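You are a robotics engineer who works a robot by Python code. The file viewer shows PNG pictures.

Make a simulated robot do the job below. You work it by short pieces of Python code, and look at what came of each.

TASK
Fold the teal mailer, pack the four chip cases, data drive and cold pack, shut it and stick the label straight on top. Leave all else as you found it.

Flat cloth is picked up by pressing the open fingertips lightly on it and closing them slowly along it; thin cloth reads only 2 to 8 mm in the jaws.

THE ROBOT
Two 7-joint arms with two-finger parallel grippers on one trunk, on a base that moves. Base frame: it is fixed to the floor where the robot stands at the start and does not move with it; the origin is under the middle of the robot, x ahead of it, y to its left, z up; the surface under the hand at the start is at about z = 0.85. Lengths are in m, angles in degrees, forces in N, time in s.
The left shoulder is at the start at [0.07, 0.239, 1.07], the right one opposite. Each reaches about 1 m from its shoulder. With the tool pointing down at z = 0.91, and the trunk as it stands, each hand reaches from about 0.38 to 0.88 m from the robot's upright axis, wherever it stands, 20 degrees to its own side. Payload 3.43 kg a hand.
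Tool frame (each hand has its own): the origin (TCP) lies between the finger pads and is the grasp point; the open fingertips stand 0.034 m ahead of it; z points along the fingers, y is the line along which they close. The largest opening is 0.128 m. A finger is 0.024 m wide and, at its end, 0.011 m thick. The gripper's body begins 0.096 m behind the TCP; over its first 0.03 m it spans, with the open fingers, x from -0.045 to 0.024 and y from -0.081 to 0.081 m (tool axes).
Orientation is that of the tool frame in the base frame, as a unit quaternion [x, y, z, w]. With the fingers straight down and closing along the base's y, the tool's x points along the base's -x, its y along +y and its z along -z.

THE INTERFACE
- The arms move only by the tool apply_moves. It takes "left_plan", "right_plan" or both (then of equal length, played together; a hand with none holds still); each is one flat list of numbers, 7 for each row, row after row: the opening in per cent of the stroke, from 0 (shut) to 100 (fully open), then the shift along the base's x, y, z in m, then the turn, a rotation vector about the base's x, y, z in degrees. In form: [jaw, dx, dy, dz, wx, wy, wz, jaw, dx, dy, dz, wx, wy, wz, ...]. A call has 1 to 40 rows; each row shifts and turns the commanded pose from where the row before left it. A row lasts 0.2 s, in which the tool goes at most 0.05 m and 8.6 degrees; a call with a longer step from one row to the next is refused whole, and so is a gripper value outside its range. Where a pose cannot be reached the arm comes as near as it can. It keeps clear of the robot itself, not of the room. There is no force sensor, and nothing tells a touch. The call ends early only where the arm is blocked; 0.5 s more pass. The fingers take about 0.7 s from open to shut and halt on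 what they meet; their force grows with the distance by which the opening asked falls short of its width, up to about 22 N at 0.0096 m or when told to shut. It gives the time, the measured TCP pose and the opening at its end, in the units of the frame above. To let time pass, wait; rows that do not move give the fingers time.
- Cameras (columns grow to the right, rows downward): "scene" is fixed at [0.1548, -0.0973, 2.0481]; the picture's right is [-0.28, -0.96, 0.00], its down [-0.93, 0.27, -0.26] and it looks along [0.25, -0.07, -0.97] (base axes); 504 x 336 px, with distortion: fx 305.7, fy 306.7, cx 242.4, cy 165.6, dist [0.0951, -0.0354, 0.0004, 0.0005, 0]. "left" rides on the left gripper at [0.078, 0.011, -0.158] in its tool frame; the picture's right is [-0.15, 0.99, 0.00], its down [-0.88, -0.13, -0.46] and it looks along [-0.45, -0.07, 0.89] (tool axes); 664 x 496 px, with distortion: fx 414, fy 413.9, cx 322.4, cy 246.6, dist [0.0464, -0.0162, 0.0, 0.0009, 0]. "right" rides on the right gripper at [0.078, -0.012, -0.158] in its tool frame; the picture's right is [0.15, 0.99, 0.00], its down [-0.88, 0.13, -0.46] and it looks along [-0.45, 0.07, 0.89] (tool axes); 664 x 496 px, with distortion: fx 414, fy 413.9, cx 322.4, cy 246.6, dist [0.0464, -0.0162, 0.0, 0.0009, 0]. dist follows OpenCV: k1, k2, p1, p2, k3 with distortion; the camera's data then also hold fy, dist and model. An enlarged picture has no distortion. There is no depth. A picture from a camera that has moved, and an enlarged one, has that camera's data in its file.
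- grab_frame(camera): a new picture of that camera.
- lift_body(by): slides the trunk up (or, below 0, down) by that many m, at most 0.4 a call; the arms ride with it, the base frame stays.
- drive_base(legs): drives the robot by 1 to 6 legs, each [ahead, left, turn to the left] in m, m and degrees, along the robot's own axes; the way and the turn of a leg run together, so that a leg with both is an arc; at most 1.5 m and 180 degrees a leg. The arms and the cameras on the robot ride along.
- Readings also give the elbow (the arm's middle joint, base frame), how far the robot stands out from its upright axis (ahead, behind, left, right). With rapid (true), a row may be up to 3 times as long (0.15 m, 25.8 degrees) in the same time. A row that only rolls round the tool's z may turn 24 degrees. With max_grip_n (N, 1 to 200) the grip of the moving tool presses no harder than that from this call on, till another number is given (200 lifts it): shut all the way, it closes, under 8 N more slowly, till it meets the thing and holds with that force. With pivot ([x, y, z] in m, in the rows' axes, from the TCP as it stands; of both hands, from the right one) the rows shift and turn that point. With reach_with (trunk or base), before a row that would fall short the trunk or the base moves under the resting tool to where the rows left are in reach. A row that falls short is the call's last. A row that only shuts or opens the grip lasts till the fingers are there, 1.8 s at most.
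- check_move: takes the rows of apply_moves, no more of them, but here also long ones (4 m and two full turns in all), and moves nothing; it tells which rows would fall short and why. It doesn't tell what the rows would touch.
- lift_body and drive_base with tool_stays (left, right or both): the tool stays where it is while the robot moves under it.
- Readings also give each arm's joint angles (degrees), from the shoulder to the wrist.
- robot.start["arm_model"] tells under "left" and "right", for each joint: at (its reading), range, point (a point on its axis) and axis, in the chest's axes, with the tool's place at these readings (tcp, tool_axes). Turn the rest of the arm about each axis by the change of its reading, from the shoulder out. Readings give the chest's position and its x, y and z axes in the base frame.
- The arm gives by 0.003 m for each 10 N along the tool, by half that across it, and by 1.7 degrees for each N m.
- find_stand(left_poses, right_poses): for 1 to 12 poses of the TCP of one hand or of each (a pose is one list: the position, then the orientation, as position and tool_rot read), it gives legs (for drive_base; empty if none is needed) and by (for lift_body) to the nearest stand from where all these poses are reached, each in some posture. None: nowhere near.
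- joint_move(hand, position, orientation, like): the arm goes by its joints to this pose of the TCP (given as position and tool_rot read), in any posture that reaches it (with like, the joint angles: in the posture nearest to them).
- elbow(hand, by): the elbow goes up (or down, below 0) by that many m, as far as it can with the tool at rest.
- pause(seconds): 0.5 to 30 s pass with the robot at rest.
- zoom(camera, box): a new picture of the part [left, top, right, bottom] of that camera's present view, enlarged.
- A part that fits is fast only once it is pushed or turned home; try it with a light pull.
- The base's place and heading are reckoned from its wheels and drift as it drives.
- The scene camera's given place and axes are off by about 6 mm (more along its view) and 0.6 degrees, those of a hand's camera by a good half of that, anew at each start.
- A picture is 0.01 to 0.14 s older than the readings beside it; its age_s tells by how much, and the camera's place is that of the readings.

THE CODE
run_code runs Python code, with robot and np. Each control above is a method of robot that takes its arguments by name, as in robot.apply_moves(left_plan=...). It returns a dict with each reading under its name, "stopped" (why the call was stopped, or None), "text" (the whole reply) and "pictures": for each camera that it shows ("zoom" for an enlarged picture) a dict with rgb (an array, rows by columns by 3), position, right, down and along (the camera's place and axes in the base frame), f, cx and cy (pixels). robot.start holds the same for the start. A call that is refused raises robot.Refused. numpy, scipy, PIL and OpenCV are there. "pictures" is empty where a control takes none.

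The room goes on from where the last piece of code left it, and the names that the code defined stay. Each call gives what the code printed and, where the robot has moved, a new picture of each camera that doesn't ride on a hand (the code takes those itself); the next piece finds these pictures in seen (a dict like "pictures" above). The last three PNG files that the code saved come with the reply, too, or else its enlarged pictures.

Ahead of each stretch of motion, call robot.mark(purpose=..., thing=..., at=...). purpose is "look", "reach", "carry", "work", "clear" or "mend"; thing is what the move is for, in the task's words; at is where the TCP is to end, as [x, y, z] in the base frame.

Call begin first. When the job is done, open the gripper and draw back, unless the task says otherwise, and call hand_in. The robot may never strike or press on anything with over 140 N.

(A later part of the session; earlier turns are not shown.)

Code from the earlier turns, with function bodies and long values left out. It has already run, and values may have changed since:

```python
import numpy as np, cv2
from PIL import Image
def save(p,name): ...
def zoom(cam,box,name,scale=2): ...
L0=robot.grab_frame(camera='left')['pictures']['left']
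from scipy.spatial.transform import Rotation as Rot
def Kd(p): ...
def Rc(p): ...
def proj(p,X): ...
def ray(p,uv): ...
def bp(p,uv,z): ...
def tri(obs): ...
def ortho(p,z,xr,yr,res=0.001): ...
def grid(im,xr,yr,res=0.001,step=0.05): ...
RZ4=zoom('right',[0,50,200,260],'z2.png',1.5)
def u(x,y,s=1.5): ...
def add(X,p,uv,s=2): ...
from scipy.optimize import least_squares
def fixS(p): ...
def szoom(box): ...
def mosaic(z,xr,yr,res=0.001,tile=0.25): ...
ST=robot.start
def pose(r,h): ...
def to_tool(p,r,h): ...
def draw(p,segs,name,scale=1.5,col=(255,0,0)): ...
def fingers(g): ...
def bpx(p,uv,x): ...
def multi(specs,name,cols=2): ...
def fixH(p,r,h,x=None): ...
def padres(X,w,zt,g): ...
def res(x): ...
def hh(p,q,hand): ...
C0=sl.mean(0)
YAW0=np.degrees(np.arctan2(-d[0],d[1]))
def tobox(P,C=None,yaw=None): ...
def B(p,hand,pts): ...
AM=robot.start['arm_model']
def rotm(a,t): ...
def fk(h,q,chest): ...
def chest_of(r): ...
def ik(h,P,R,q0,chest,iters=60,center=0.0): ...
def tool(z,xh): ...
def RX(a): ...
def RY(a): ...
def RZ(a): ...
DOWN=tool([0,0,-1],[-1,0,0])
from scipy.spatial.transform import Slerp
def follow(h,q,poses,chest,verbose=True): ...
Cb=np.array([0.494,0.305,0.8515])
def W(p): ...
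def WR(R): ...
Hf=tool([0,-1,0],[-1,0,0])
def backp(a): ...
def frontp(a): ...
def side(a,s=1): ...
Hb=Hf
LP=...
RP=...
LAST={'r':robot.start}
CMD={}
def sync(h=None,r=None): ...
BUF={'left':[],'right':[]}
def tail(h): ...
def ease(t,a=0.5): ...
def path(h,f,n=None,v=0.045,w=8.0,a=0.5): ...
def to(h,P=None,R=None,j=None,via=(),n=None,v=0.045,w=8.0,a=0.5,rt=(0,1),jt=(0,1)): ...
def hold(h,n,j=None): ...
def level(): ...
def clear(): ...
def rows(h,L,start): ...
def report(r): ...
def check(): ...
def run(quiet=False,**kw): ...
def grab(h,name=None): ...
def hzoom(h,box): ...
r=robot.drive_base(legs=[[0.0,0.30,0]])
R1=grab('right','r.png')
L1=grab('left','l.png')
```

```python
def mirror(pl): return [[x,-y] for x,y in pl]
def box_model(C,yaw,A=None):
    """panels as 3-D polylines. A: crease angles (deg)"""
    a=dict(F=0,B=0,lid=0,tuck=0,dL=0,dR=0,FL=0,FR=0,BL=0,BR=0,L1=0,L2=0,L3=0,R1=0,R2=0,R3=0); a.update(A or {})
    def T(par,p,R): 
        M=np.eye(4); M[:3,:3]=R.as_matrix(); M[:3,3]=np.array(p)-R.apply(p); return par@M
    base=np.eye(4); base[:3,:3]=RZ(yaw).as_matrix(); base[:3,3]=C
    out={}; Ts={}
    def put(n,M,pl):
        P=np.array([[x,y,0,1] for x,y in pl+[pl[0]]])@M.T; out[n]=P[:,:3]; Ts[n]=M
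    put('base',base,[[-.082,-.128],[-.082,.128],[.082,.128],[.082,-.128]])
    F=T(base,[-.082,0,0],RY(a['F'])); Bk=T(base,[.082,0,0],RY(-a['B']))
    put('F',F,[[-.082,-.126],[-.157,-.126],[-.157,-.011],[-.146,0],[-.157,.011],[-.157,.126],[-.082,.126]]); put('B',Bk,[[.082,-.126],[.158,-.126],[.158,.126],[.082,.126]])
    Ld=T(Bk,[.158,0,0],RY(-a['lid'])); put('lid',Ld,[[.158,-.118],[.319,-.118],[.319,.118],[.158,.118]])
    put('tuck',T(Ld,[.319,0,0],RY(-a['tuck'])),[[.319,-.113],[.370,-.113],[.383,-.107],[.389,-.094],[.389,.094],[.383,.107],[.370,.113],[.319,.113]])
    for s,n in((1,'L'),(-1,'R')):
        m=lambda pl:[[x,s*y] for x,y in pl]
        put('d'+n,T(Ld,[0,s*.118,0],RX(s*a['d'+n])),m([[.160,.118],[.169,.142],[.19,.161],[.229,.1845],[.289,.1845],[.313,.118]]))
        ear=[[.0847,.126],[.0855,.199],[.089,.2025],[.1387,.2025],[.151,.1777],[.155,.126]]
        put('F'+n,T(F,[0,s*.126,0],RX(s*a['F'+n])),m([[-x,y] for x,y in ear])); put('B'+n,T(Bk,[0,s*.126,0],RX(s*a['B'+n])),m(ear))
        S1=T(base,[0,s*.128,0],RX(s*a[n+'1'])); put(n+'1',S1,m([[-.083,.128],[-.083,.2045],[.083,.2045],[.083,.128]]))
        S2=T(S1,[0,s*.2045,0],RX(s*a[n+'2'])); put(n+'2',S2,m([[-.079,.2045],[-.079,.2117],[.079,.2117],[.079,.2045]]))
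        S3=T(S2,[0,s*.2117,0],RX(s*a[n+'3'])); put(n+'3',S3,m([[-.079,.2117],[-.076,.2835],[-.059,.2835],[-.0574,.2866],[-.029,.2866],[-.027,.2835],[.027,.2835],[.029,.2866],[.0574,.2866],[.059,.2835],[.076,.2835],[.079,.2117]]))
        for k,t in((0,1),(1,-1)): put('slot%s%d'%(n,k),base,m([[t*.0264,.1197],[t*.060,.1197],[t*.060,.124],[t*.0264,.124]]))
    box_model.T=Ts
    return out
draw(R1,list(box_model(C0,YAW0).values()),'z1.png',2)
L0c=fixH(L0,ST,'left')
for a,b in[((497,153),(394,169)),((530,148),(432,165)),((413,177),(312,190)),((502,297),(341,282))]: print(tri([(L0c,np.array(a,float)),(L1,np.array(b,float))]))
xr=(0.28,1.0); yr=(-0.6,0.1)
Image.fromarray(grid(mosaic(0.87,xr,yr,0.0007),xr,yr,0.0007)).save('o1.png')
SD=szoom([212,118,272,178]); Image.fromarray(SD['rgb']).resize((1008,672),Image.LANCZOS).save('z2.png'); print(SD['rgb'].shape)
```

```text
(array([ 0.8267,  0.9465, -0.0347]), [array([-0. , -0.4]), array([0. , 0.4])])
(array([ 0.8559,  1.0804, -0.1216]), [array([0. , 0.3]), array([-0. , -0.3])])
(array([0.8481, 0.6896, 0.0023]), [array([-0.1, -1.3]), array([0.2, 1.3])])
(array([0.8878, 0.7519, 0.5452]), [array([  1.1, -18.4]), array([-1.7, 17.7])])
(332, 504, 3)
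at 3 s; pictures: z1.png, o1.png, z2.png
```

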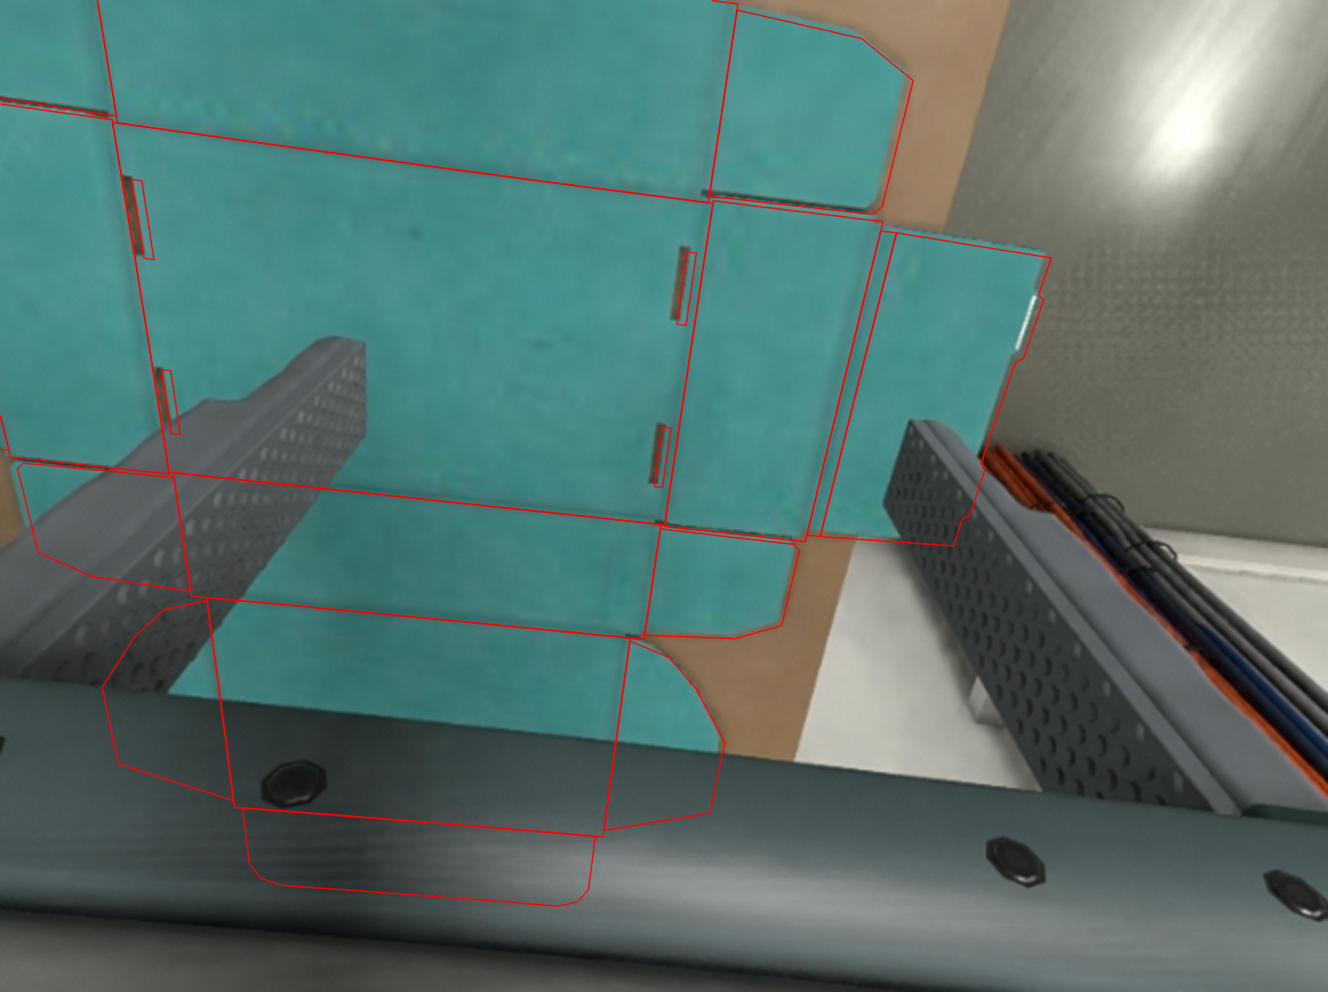

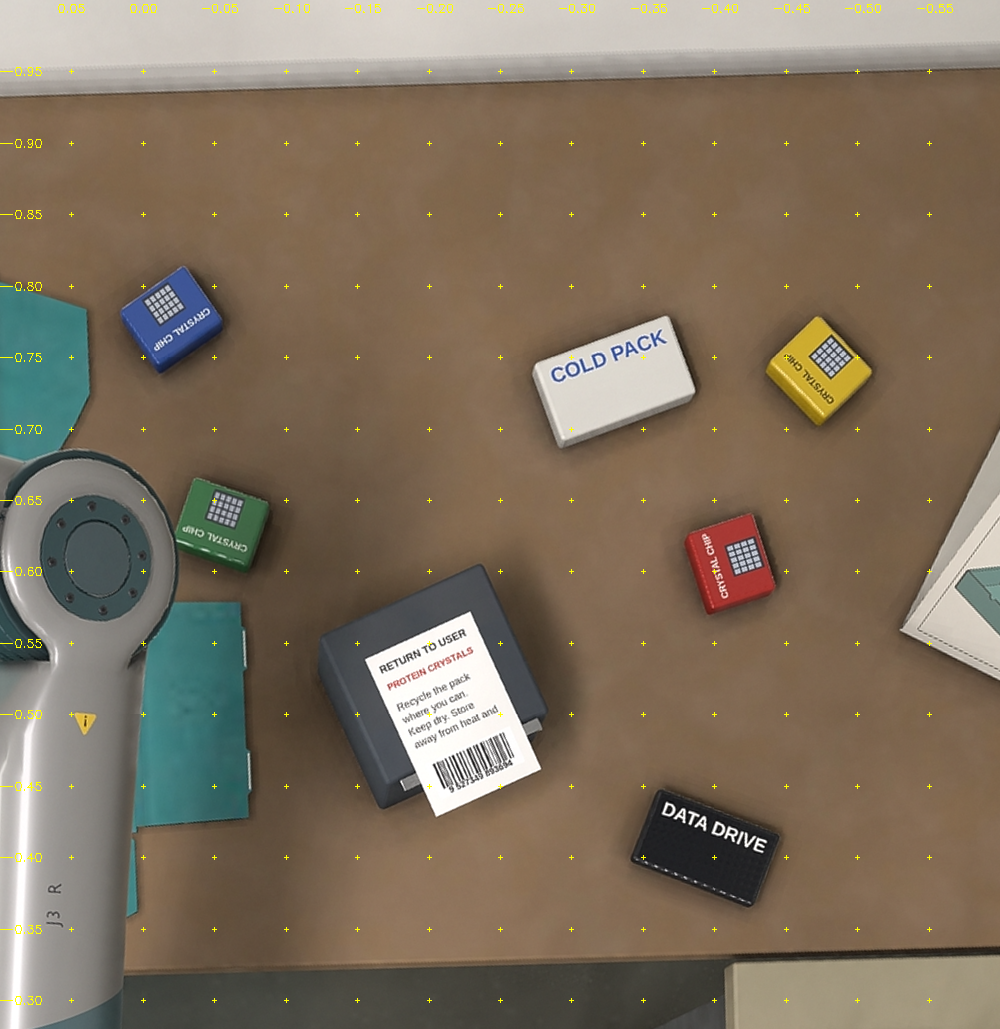

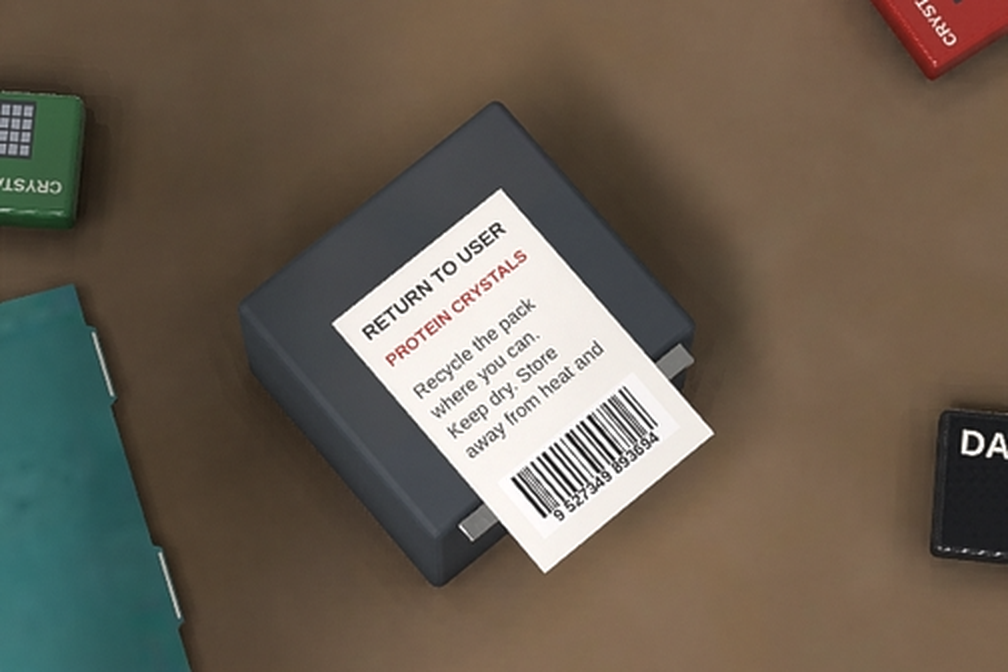

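```python
def fitbox(obs,C,yaw,A=None,free=(),fitz=False):
    """obs: (picture, pixel, panel, flat XY)"""
    A=dict(A or {})
    def unpack(x):
        a=dict(A); a.update({k:x[4+i] for i,k in enumerate(free)}); return np.array([x[0],x[1],x[2] if fitz else C[2]]),x[3],a
    def res(x):
        c,y,a=unpack(x); box_model(c,y,a); out=[]
        for p,uv,n,xy in obs:
            X=(box_model.T[n]@np.array([xy[0],xy[1],0,1]))[:3]; d=np.linalg.norm(X-p['position'])
            out+=list((proj(p,X)-uv)/p['f']*d*1000)
        return np.r_[out,(x[:2]-C[:2])*10,(x[2]-C[2])*100,(x[3]-yaw)*0.01,[(x[4+i]-A.get(k,0))*0.005 for i,k in enumerate(free)]]
    s=least_squares(res,np.r_[C,yaw,[A.get(k,0) for k in free]],x_scale=np.r_[.001,.001,.001,1,[1]*len(free)])
    c,y,a=unpack(s.x); print('C',c,'yaw %.2f'%y,{k:round(float(a[k]),1) for k in free},'res mm',np.round(s.fun[:2*len(obs)],1)); return c,y,a
sy=0.1219
obs=[(R1,u(*q,2),'base',xy) for q,xy in[((127,177),(-.060,-sy)),((139,254),(-.0264,-sy)),((685,248),(-.060,sy)),((676,320),(-.0264,sy)),((660,424),(.0264,sy)),((654,484),(.060,sy)),((158,369),(.0264,-sy))]]
C1,YAW1,_=fitbox(obs,C0,YAW0,fitz=True)
DR=C1-C0; print('drift',DR)
RZ4c=fixH(RZ4,ST,'right')
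print('label corners',tri([(RZ4c,u(180,49)),(SD,u(545,573,2))]),tri([(RZ4c,u(166,658)),(SD,u(501,189,2))]))
print('bar',tri([(RZ4c,u(305,159)),(SD,u(472,541,2))]))
```

```text
C [0.4959 0.2102 0.8526] yaw 1.99 {} res mm [-0.3 -0.3  0.3  1.   0.1 -0.2 -0.3  0.3  0.7  0.  -0.4 -0.1 -0.1 -0.7]
drift [-0.0013 -0.003   0.0011]
label corners (array([ 0.4139, -0.2   ,  0.9214]), [array([-0. ,  0.3]), array([0. , 0.1])]) (array([ 0.5512, -0.2235,  0.9225]), [array([1.2, 3.4]), array([1. , 1.4])])
bar (array([ 0.4317, -0.1789,  0.9203]), [array([-0.1,  0.9]), array([0.1, 0.4])])
at 3 s; pictures: none, as the robot has not moved
```

```python
BX={'C':np.array([C1[0],C1[1],0.852]),'yaw':1.9,'A':{}}
def W(p): return BX['C']+RZ(BX['yaw']).apply(p)
def WR(R): return RZ(BX['yaw'])*R
def tipat(p,R,off=(0,0,0.034)): return np.array(p)-R.apply(off)
SH=RZ(1.9).apply([-0.025,0.09,0])
Rp=WR(RY(-10)*DOWN); Pp=tipat(W([-0.005,-0.03,-0.0025]),Rp,(0.012,0,0.034))
clear()
to('right',Pp+[0,0,0.008],Rp,via=[Pp+[0,0,0.12]],rt=(0,0.8),n=10); to('right',Pp,n=3)
Pl=W([-0.126,0.265,0])+SH
to('left',Pl,WR(Hf),j=30,via=[Pl+[0.03,0.12,0.1]],n=14,rt=(0,0.9))
check()
robot.mark(purpose='reach',thing='teal mailer',at=Pp.tolist())
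r=run()
```

```text
16 rows; left hand would fall short: row 13, 14, 15 (row 13: joint 3, 5 at its end (1 is at the shoulder); short by 0.01 m and 3.0 degrees; another posture of the arm reaches the last pose; with reach_with the robot looks for a place from which the rows are in reach)
left pos [0.3434 0.5974 0.8903] err mm [10.2 37.4 38.3] rot err [ 7.4  0.4 -0.2] open 0.0512 q [123.7, 98.7, -146.4, 124.9, 163.7, -56.5, -14.0] elb [0.0463, 0.9696, 1.0206]
right pos [0.4977 0.1795 0.8884] err mm [-0.1 -0.7  3.3] rot err [0.1 0.  0.1] open 0.1279 q [95.7, 36.1, -87.8, 127.8, -93.2, 91.5, -90.3] elb [0.4345, -0.1609, 1.1081]
t 7.0 stopped None
at 7 s; pictures: scene
```

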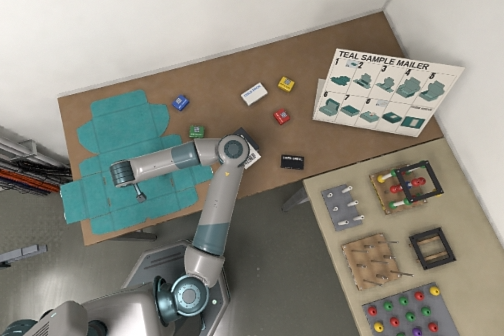

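```python
print(r['text'])
def swivel(h,q,chest,steps=60,d=3,sign=1):
    P,Rr,pts,axs=fk(h,q,chest); R=Rot.from_matrix(Rr); out=[]; q=np.array(q,float); prev=None
    for k in range(steps):
        p,Rr,pts,axs=fk(h,q,chest); J=np.r_[np.cross(axs,p-pts).T,0.3*axs.T]; n=np.linalg.svd(J)[2][-1]
        if prev is None:
            dz=fk(h,q+n,chest)[2][3][2]-pts[3][2]; n=n*np.sign(dz)*sign
        elif n@prev<0: n=-n
        prev=n; q,ep,er,pts=ik(h,P,R,q+n*d,chest,10); out.append((q.copy(),pts[3]))
    return out
for q,e in swivel('left',r['left_joint angles'],chest_of(r),60,5,-1)[::5]: print(np.round(q),np.round(e,2))
```

```text
time: 7.0
left_position: [0.3434, 0.5974, 0.8903]
left_tool_rot: [-0.012, 0.751, -0.66, 0.009]
left_opening: 0.0512
left_joint angles: [123.7, 98.7, -146.4, 124.9, 163.7, -56.5, -14.0]
left_elbow: [0.0463, 0.9696, 1.0206]
left hand out of reach, approached as far as the arm can: row 13 (row 13: joint 3, 5 at its end (1 is at the shoulder); short by 0.01 m and 3.0 degrees)
right_position: [0.4977, 0.1795, 0.8884]
right_tool_rot: [-0.017, 0.996, 0.002, 0.087]
right_opening: 0.1279
right_joint angles: [95.7, 36.1, -87.8, 127.8, -93.2, 91.5, -90.3]
right_elbow: [0.4345, -0.1609, 1.1081]
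left joints allow a turn about the tool's z of: [160.0, -180.0]
right joints allow a turn about the tool's z of: [260.0, -80.0]
trunk travel left (down, up): [-0.55, 0.39]
robot x, y, heading: [0.0008, 0.304, 0.0]
stands out: [0.526, 0.299, 0.744, 0.532]
chest position: [0.0008, 0.3045, 1.0708]
chest axes: [[1.0, 0.0021, -0.0021], [-0.0021, 1.0, -0.0013], [0.0021, 0.0013, 1.0]]
[ 125.   99. -147.  125.  163.  -57.  -13.] [0.04 0.97 1.02]
[ 125.   99. -147.  125.  163.  -57.  -13.] [0.04 0.97 1.02]
[ 125.   99. -147.  125.  163.  -57.  -13.] [0.04 0.97 1.02]
[ 125.   99. -147.  125.  163.  -57.  -13.] [0.04 0.97 1.02]
[ 125.   99. -147.  125.  163.  -57.  -13.] [0.04 0.97 1.02]
[ 125.   99. -147.  125.  163.  -57.  -13.] [0.04 0.97 1.02]
[ 125.   99. -147.  125.  163.  -57.  -13.] [0.04 0.97 1.02]
[ 125.   99. -147.  125.  163.  -57.  -13.] [0.04 0.97 1.02]
[ 125.   99. -147.  125.  163.  -57.  -13.] [0.04 0.97 1.02]
[ 125.   99. -147.  125.  163.  -57.  -13.] [0.04 0.97 1.02]
[ 125.   99. -147.  125.  163.  -57.  -13.] [0.04 0.97 1.02]
[ 125.   99. -147.  125.  163.  -57.  -13.] [0.04 0.97 1.02]
at 7 s; pictures: none, as the robot has not moved
```

```python
for q,e in swivel('left',r['left_joint angles'],chest_of(r),120,5,1)[::8]: print(np.round(q),np.round(e,2))
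ch=chest_of(r)
print()
for q0 in([-8,35,11,126,124,-77,28],[20,60,-20,126,140,-60,0],[50,70,-60,126,150,-60,0],[80,75,-90,126,150,-60,0]):
    q,ep,er,pts=ik('left',Pl,WR(Hf),q0,ch); print(np.round(q),ep,er,pts[3])
qa=np.array(r['left_joint angles']); qb=ik('left',Pl,WR(Hf),[10,55,-10,126,135,-65,10],ch)[0]; print(qb)
for t in np.linspace(0,1,9):
    P,Rr,pts,_=fk('left',qa+(qb-qa)*t,ch); print(np.round(P,3),np.round(Rr[:,2],2),np.round(pts[3],2))
```

```text
[ 121.   98. -144.  125.  164.  -56.  -14.] [0.04 0.97 1.03]
[ 117.   98. -140.  125.  164.  -56.  -15.] [0.04 0.97 1.03]
[ 117.   98. -140.  125.  164.  -56.  -15.] [0.04 0.97 1.03]
[ 117.   98. -140.  125.  164.  -56.  -15.] [0.04 0.97 1.03]
[ 117.   98. -140.  125.  164.  -56.  -15.] [0.04 0.97 1.03]
[ 117.   98. -140.  125.  164.  -56.  -15.] [0.04 0.97 1.03]
[ 117.   98. -140.  125.  164.  -56.  -15.] [0.04 0.97 1.03]
[ 117.   98. -140.  125.  164.  -56.  -15.] [0.04 0.97 1.03]
[ 117.   98. -140.  125.  164.  -56.  -15.] [0.04 0.97 1.03]
[ 117.   98. -140.  125.  164.  -56.  -15.] [0.04 0.97 1.03]
[ 117.   98. -140.  125.  164.  -56.  -15.] [0.04 0.97 1.03]
[ 117.   98. -140.  125.  164.  -56.  -15.] [0.04 0.97 1.03]
[ 117.   98. -140.  125.  164.  -56.  -15.] [0.04 0.97 1.03]
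[ 117.   98. -140.  125.  164.  -56.  -15.] [0.04 0.97 1.03]
[ 117.   98. -140.  125.  164.  -56.  -15.] [0.04 0.97 1.03]

[-16.  37.  20. 124. 131. -82.  23.] 7.222508083402926e-08 1.0723463625358876e-05 [0.0058 0.8119 0.7425]
[-24.  59.   9. 124. 145. -64.   2.] 3.6277741198733946e-09 3.2481789446784277e-07 [0.0072 0.9104 0.858 ]
[-25.  65.   5. 124. 151. -60.  -5.] 1.2562998763578429e-09 3.543620171057748e-07 [0.0185 0.9312 0.8954]
[-26.  67.   4. 124. 153. -59.  -8.] 4.830122698625207e-09 1.3176721517682955e-06 [0.0226 0.9364 0.9064]
[-23.0852  56.3709   9.8383 124.1521 143.5492 -65.3252   4.7933]
[0.34  0.596 0.891] [ 0.03 -0.99 -0.13] [0.04 0.97 1.02]
[0.342 0.592 0.893] [-0.06 -0.97 -0.23] [0.07 0.97 1.05]
[0.344 0.573 0.891] [-0.16 -0.95 -0.28] [0.11 0.97 1.06]
[0.344 0.545 0.888] [-0.25 -0.93 -0.28] [0.15 0.96 1.04]
[0.343 0.518 0.885] [-0.31 -0.92 -0.23] [0.17 0.95 1.  ]
[0.342 0.499 0.883] [-0.32 -0.93 -0.15] [0.17 0.94 0.95]
[0.342 0.497 0.879] [-0.27 -0.96 -0.07] [0.14 0.93 0.9 ]
[0.341 0.517 0.869] [-0.14 -0.99 -0.01] [0.08 0.92 0.86]
[0.333 0.56  0.852] [ 0.03 -1.    0.  ] [0.   0.9  0.84]
at 7 s; pictures: none, as the robot has not moved
```

```python
def hand_pts(g):
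    pts=[]
    for s in(1,-1):
        for z,t in((0.034,0.011),(0.01,0.011),(-0.012,0.017),(-0.05,0.018),(-0.096,0.022)):
            for x in(-0.012,0.012):
                for y in(g/2,g/2+t): pts.append([x,s*y,z])
    for z in(-0.096,-0.126,-0.16):
        for x in(-0.045,0.024):
            for y in(-0.081,0,0.081): pts.append([x,y,z])
    for dx in(-0.02,0.02):
        for dy in(-0.03,0.03):
            for dz in(-0.02,0.02): pts.append([0.078+dx,dy,-0.158+dz])
    return np.array(pts)
for tgt in([0.333,0.60,0.86],[0.333,0.62,0.87],[0.333,0.58,0.87]):
  for q0 in([-25,65,5,124,151,-60,-5],[-20,75,0,120,158,-57,-12]):
    qb=ik('left',np.array(tgt),WR(Hf),q0,ch)[0]
    H=[]
    for t in np.linspace(0,1,21):
        P,Rr,pts,_=fk('left',qa+(qb-qa)*t,ch); H.append(P+hand_pts(0.051)@Rr.T)
    H=np.concatenate(H); low=H[H[:,2]<0.86]
    print(tgt,np.round(qb),'min y of low points %.3f'%low[:,1].min(),'max x for y<0.52: %.3f'%(low[low[:,1]<0.52][:,0].max() if (low[:,1]<0.52).any() else 0))
```

```text
[0.333, 0.6, 0.86] [-29.  62.  14. 120. 151. -68.  -2.] min y of low points 0.494 max x for y<0.52: 0.361
[0.333, 0.6, 0.86] [-33.  69.  12. 120. 158. -64. -11.] min y of low points 0.511 max x for y<0.52: 0.354
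[0.333, 0.62, 0.87] [-30.  61.  19. 119. 151. -72.   1.] min y of low points 0.500 max x for y<0.52: 0.360
[0.333, 0.62, 0.87] [-35.  68.  17. 119. 158. -68.  -9.] min y of low points 0.517 max x for y<0.52: 0.357
[0.333, 0.58, 0.87] [-28.  63.  13. 124. 151. -64.  -1.] min y of low points 0.485 max x for y<0.52: 0.356
[0.333, 0.58, 0.87] [-31.  70.  10. 124. 158. -60. -10.] min y of low points 0.501 max x for y<0.52: 0.351
at 7 s; pictures: none, as the robot has not moved
```

```python
tgt=np.array([0.333,0.595,0.86])
robot.mark(purpose='reach',thing='teal mailer',at=tgt.tolist())
r=robot.joint_move(hand='left',position=tgt.tolist(),orientation=WR(Hf).as_quat().tolist(),like=[-29,62,14,120,151,-68,-2]); LAST['r']=r
CMD['left']=(tgt,WR(Hf),40.); report(r)
def check():
    hs=[h for h in BUF if BUF[h]]
    if len(hs)==2: level()
    n=len(BUF[hs[0]]); k=int(np.ceil(n/40)); idx=sorted(set(list(range(k-1,n,k))+[n-1]))[-40:]
    r=robot.check_move(**{h+'_plan':rows(h,[BUF[h][i] for i in idx],CMD[h]) for h in hs}); print(n,'rows;',r['text'])
    return 'short' not in r['text'].replace('no row would fall short','').replace('none would fall short','')
clear(); to('right',Pp+SH,n=7); print(check())
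L2=grab('left','l.png'); R2=grab('right','r.png')
```

```text
left pos [0.3332 0.595  0.8602] err mm [0.2 0.  0.2] rot err [ 0.2 -0.2 -0.1] open 0.0512 q [-29.8, 63.0, 14.6, 122.0, 151.6, -66.4, -2.3] elb [0.0013, 0.9264, 0.8886]
right pos [0.4977 0.1795 0.8884] err mm [-0.1 -0.7  3.3] rot err [0.1 0.  0.1] open 0.1279 q [95.9, 36.1, -87.5, 127.7, -92.7, 91.7, -90.4] elb [0.433, -0.1619, 1.107]
t 14.8 stopped None
7 rows; every row is in reach
True
at 15 s; pictures: scene, l.png, r.png
```

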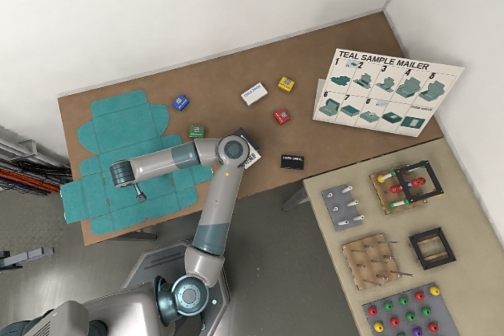

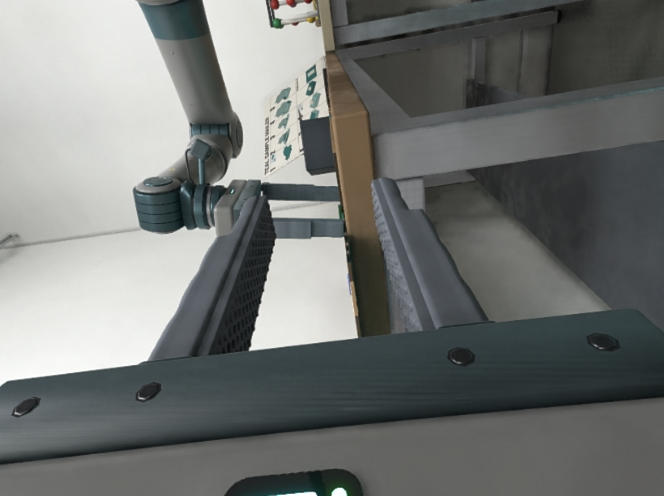

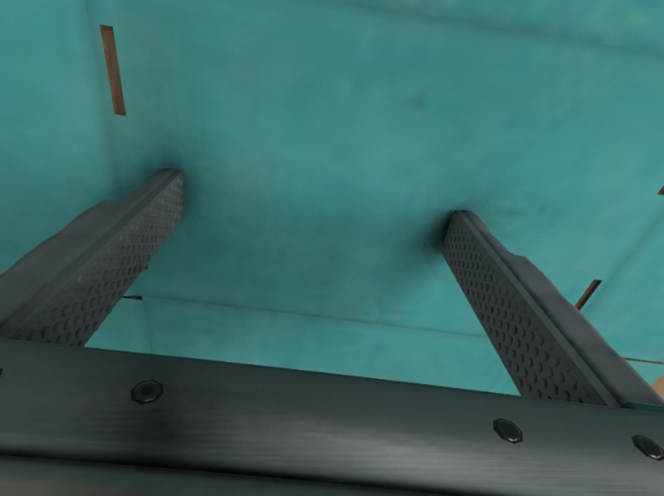

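```python
robot.mark(purpose='work',thing='teal mailer',at=(Pp+SH).tolist())
r=run()
R3=grab('right','r.png'); L3=grab('left')
BX['C']=BX['C']+SH
M=list(box_model(BX['C'],BX['yaw']).values())
draw(R3,M,'z1.png',1.5)
def sview(name='s.png',box=(25,85,215,255),model=True,scale=2):
    p=szoom(box); q=dict(p); q['position']=p['position']+DR
    draw(q,list(box_model(BX['C'],BX['yaw'],BX['A']).values()) if model else [],name,scale); return q
S3=sview()
```

```text
left pos [0.3332 0.5949 0.8601] err mm [ 0.2 -0.1  0.1] rot err [ 0.   0.  -0.1] open 0.0512 q [-29.7, 62.9, 14.5, 121.9, 151.5, -66.4, -2.3] elb [0.0013, 0.9264, 0.8886]
right pos [0.47   0.2692 0.8879] err mm [ 0.2 -0.1  2.8] rot err [0.1 0.1 0.1] open 0.1281 q [96.4, 22.6, -87.6, 126.1, -92.3, 92.4, -78.4] elb [0.4755, -0.0683, 1.1135]
t 16.6 stopped None
at 17 s; pictures: scene, r.png, z1.png, s.png
```

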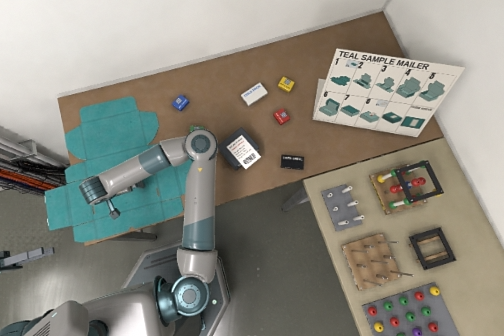

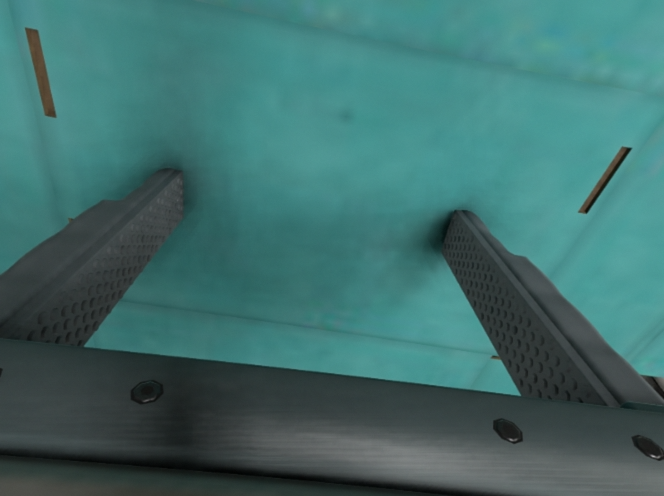

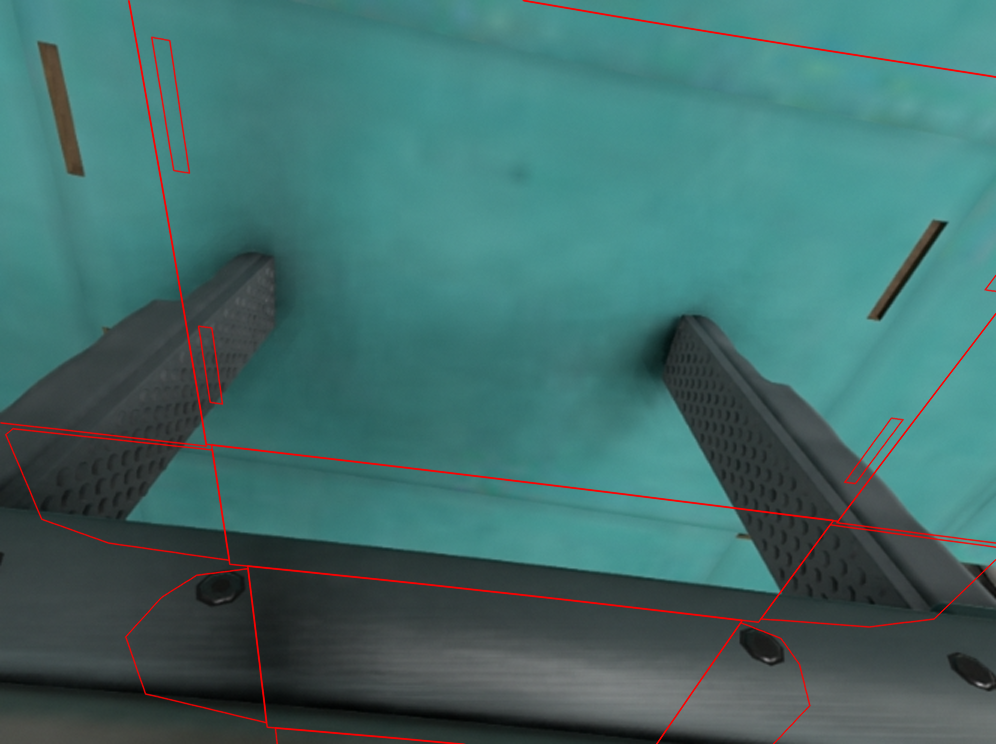

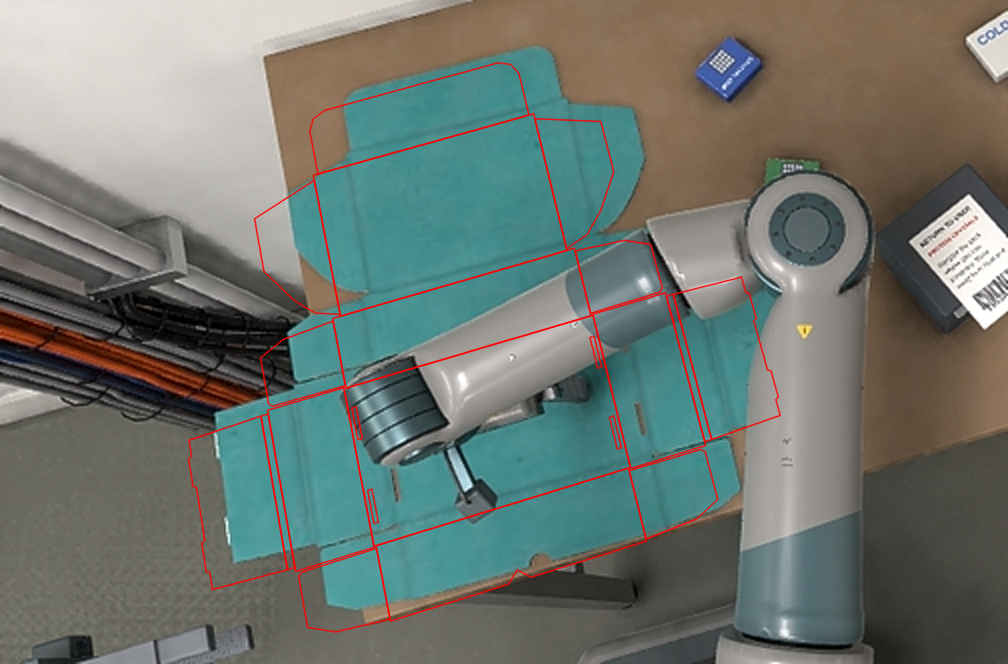

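```python
obs=[(R3,u(*q),'base',xy) for q,xy in[((47,43),(-.060,-sy)),((76,175),(-.0264,-sy)),((940,221),(-.060,sy)),((874,319),(-.0264,sy))]]
obs+=[(S3,u(*q,2),n,xy) for q,n,xy in[((232,562),'L3',(-.076,.2835)),((215,413),'L3',(.076,.2835)),((568,101),'lid',(.319,-.118)),((634,107),'dR',(.289,-.1845))]]
c,y,_=fitbox(obs[:4],BX['C'],BX['yaw'],fitz=True)
c2,y2,_=fitbox(obs[4:],BX['C'],BX['yaw'])
obs2=[(R2,u(*q,1),'base',xy) for q,xy in[((106,25),(-.060,-sy)),((120,115),(-.0264,-sy)),((597,280),(.0264,sy))]]
fitbox(obs2,C1,1.9,fitz=True)
print('moved',c-C1,'wanted',SH)
```

```text
C [0.4791 0.2694 0.8525] yaw -0.26 {} res mm [-0.   0.2 -0.  -0.2  0.2 -0.1 -0.2  0. ]
C [0.478  0.2734 0.852 ] yaw -0.26 {} res mm [ 1.3 -0.6  0.1 -0.8 -1.1 -1.3 -0.5  3.2]
C [0.4949 0.2109 0.8517] yaw 1.87 {} res mm [-0.   0.3 -0.  -0.4  0.   0. ]
moved [-0.0168  0.0592 -0.0001] wanted [-0.028   0.0891  0.    ]
at 17 s; pictures: none, as the robot has not moved
```

```python
BX['C']=np.array([0.4788,0.2697,0.852]); BX['yaw']=-0.26
def hview(h,box=None,name=None,scale=1.5,extra=(),model=True,only=None):
    p=hzoom(h,box) if box is not None else grab(h)
    M=box_model(BX['C'],BX['yaw'],BX['A'])
    draw(p,([v for k,v in M.items() if only is None or k in only] if model else [])+list(extra),name or h[0]+'.png',scale); return p
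L3z=hview('left',[270,150,430,340],only=['FL','L3'])
hview('left',[270,150,430,340],'z1.png',model=False)
```

```text
at 17 s; pictures: l.png, z1.png
```

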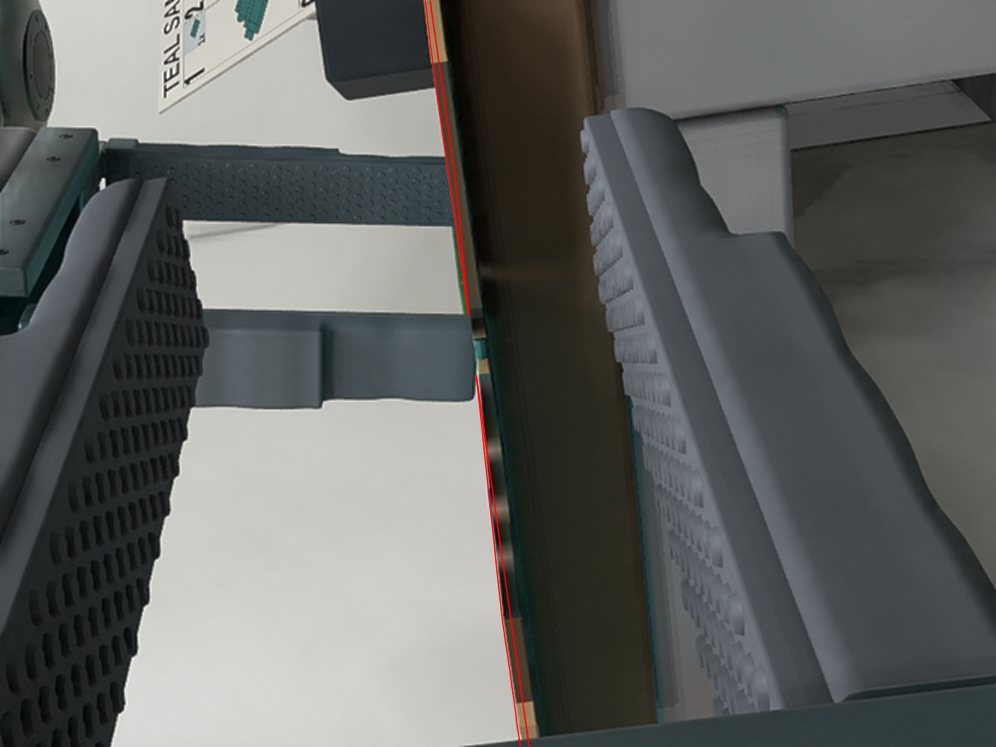

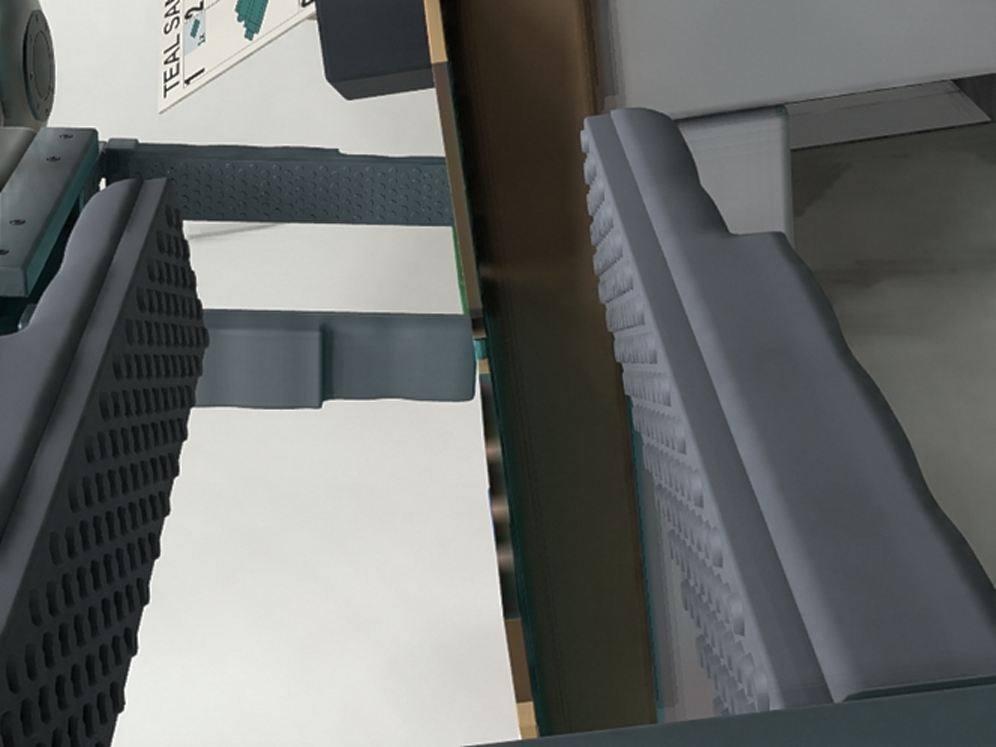

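```python
BX['C'][2]=0.851   # mid-plane of the card from here on
Pg=W([-0.124,0.213,0]); Rg=WR(Hf)
clear(); to('left',Pg,Rg,j=20,via=[Pg+[0,0.06,0]],n=6); hold('left',1,0)
assert check()
robot.mark(purpose='reach',thing='teal mailer',at=Pg.tolist())
r=run()
def rigid(h,dC,dyaw,n,C=None):
    P0,R0_,j=tail(h); C=BX['C'] if C is None else C
    path(h,lambda t:(C+np.array(dC)*t+RZ(dyaw*t).apply(P0-C),RZ(dyaw*t)*R0_,j),n)
dC=np.array([-0.008,0.036,0]); 
rigid('left',dC,2.0,5); rigid('right',dC,2.0,5); assert check()
robot.mark(purpose='work',thing='teal mailer',at=tail('left')[0].tolist())
r=run(); BX['C']=BX['C']+dC; BX['yaw']+=2.0
R4=hview('right'); S4=sview()
```

```text
7 rows; every row is in reach
left pos [0.3572 0.484  0.8519] err mm [1.4 0.7 0.9] rot err [0.  0.  0.1] open 0.0017 q [-7.5, 55.9, -8.9, 128.2, 137.2, -54.8, 10.0] elb [0.0674, 0.893, 0.8242]
right pos [0.4699 0.2696 0.8878] err mm [0.1 0.3 2.7] rot err [0.1 0.1 0.1] open 0.1281 q [96.2, 22.4, -87.8, 126.1, -92.6, 92.3, -78.3] elb [0.4744, -0.0671, 1.1172]
t 18.7 stopped None
5 rows; every row is in reach
left pos [0.341  0.5137 0.8514] err mm [ 0.6 -1.1  0.4] rot err [-0.   0.2 -0.1] open 0.0017 q [-16.6, 58.6, -1.2, 128.6, 141.5, -55.8, 5.4] elb [0.0355, 0.9089, 0.8504]
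right pos [0.4612 0.3024 0.8877] err mm [-0.6 -2.6  2.6] rot err [ 0.   0.  -0.1] open 0.1276 q [96.2, 17.5, -87.7, 124.2, -92.6, 92.4, -77.0] elb [0.4833, -0.0315, 1.1195]
t 20.2 stopped None
at 20 s; pictures: scene, r.png, s.png
```

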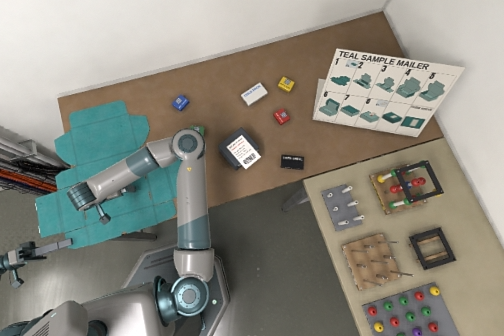

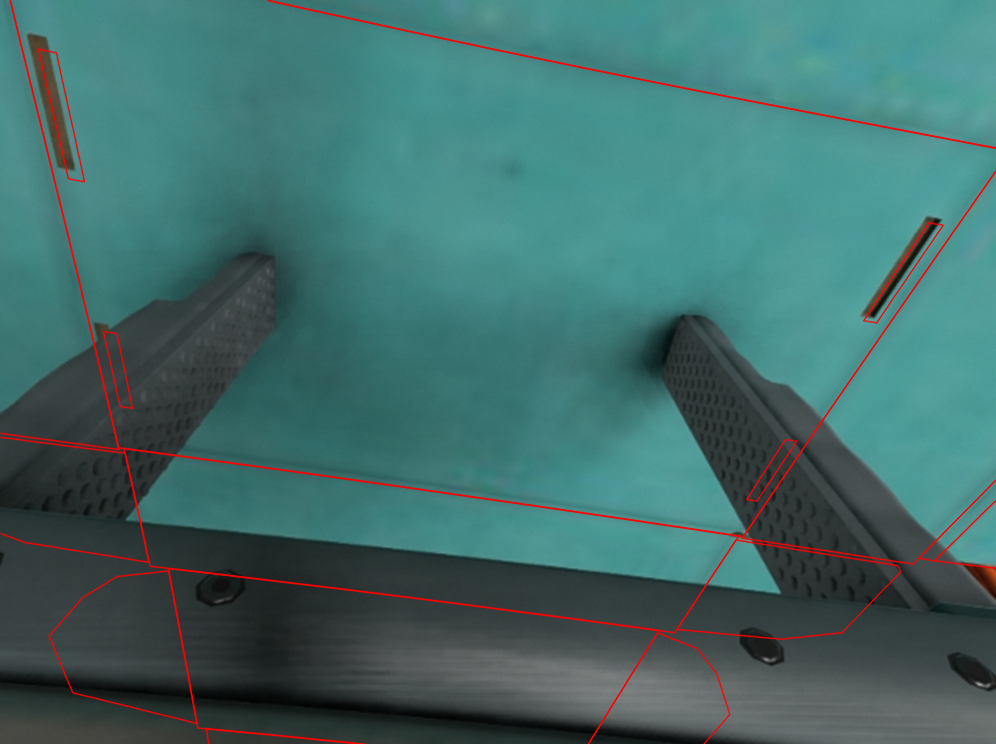

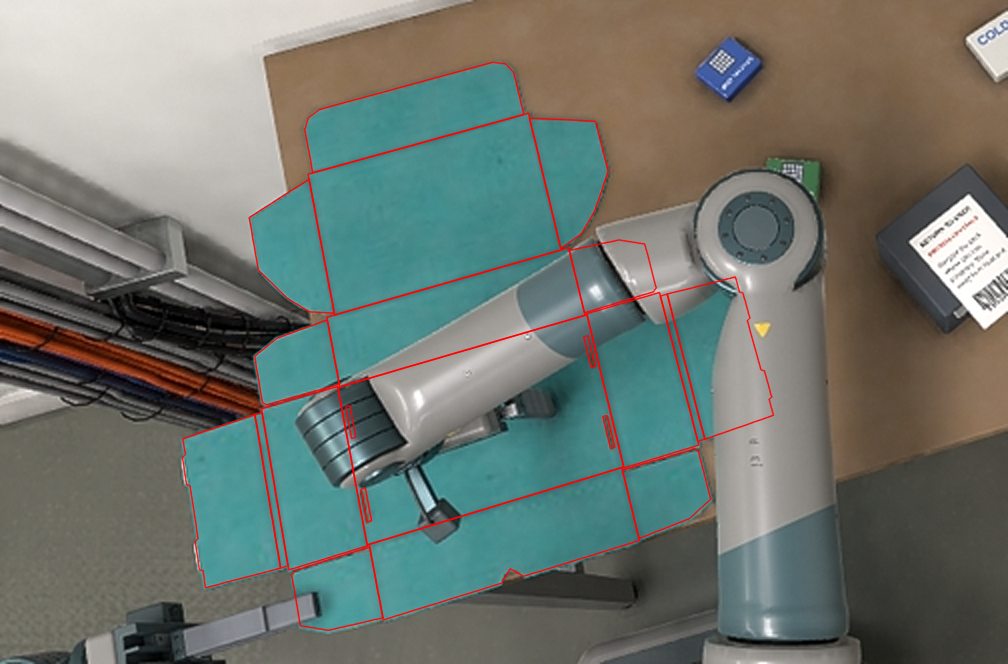

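```python
def fitbox(obs,free=(),fitz=False,fixpose=False,setit=True):
    """obs: (picture, pixel, panel, flat XY[Z])"""
    C,yaw,A=BX['C'].copy(),BX['yaw'],dict(BX['A'])
    def unpack(x):
        a=dict(A); a.update({k:float(x[4+i]) for i,k in enumerate(free)})
        if fixpose: return C,yaw,a
        return np.array([x[0],x[1],x[2] if fitz else C[2]]),x[3],a
    def res(x):
        c,y,a=unpack(x); box_model(c,y,a); out=[]
        for p,uv,n,xy in obs:
            X=(box_model.T[n]@np.array([xy[0],xy[1],xy[2] if len(xy)>2 else 0,1]))[:3]; d=np.linalg.norm(X-p['position'])
            out+=list((proj(p,X)-uv)/p['f']*d*1000)
        return np.r_[out,(x[:2]-C[:2])*10,(x[2]-C[2])*100,(x[3]-yaw)*0.01,[(x[4+i]-A.get(k,0))*0.005 for i,k in enumerate(free)]]
    s=least_squares(res,np.r_[C,yaw,[A.get(k,0) for k in free]],x_scale=np.r_[.001,.001,.001,1,[1]*len(free)])
    c,y,a=unpack(s.x); print('C',c,'yaw %.2f'%y,{k:round(float(a[k]),1) for k in free},'res mm',np.round(s.fun[:2*len(obs)],1))
    if setit: BX.update(C=c,yaw=y,A=a)
    return c,y,a
T2=0.00115
obs=[(R4,u(*q),'base',xy) for q,xy in[((37,35),(-.060,-sy,T2)),((66,168),(-.0264,-sy,T2)),((934,217),(-.060,sy,T2)),((869,317),(-.0264,sy,T2)),((102,324),(.0264,-sy,T2))]]
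fitbox(obs)
def arc(h,c,axis,a,n=None,j=None,shift=(0,0,0),jt=(0,1),w=8.0,v=0.045,ea=0.5):
    P0,R0_,j0=tail(h); axis=np.array(axis,float); c=np.array(c,float); j=j0 if j is None else j
    def f(t):
        D=Rot.from_rotvec(axis*np.radians(a*t)); tj=np.clip((t-jt[0])/(jt[1]-jt[0]),0,1)
        return c+D.apply(P0-c)+np.array(shift)*t,D*R0_,j0+(j-j0)*tj
    return path(h,f,n,v=v,w=w,a=ea)
def AX(v): return RZ(BX['yaw']).apply(v)
clear()
print('grip in box frame',tobox(pose(r,'left')[0],BX['C'],BX['yaw']))
cF=W([-0.082,0,0])
arc('left',cF,AX([0,1,0]),112,ea=0.3); hold('left',1)
arc('left',cF,AX([0,1,0]),-24,n=4,j=36)
to('right',tail('right')[0]+[0,-0.002,0],n=2)
assert check()
robot.mark(purpose='work',thing='teal mailer: front wall',at=tail('left')[0].tolist())
r=run(); BX['A']['F']=88
L5=hview('left'); R5=hview('right'); S5=sview()
```

```text
C [0.4683 0.3039 0.851 ] yaw 1.37 {} res mm [-0.7  0.1 -0.3  0.2  1.3  0.6  0.4  0.3 -0.8  0.3]
grip in box frame [-0.1222  0.2128  0.0004]
22 rows; every row is in reach
left pos [0.3798 0.5145 0.8925] err mm [ 0.  -1.3  0.7] rot err [ 0.1 -0.2 -0.1] open 0.0462 q [-5.4, 60.0, -4.1, 127.3, 142.2, -55.3, 100.6] elb [0.0806, 0.9101, 0.851]
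right pos [0.4614 0.3018 0.8881] err mm [-0.4 -1.2  3. ] rot err [ 0.   0.1 -0.1] open 0.1276 q [96.2, 17.7, -87.6, 124.2, -92.5, 92.4, -77.1] elb [0.486, -0.0329, 1.1182]
t 25.0 stopped None
at 25 s; pictures: scene, l.png, r.png, s.png
```

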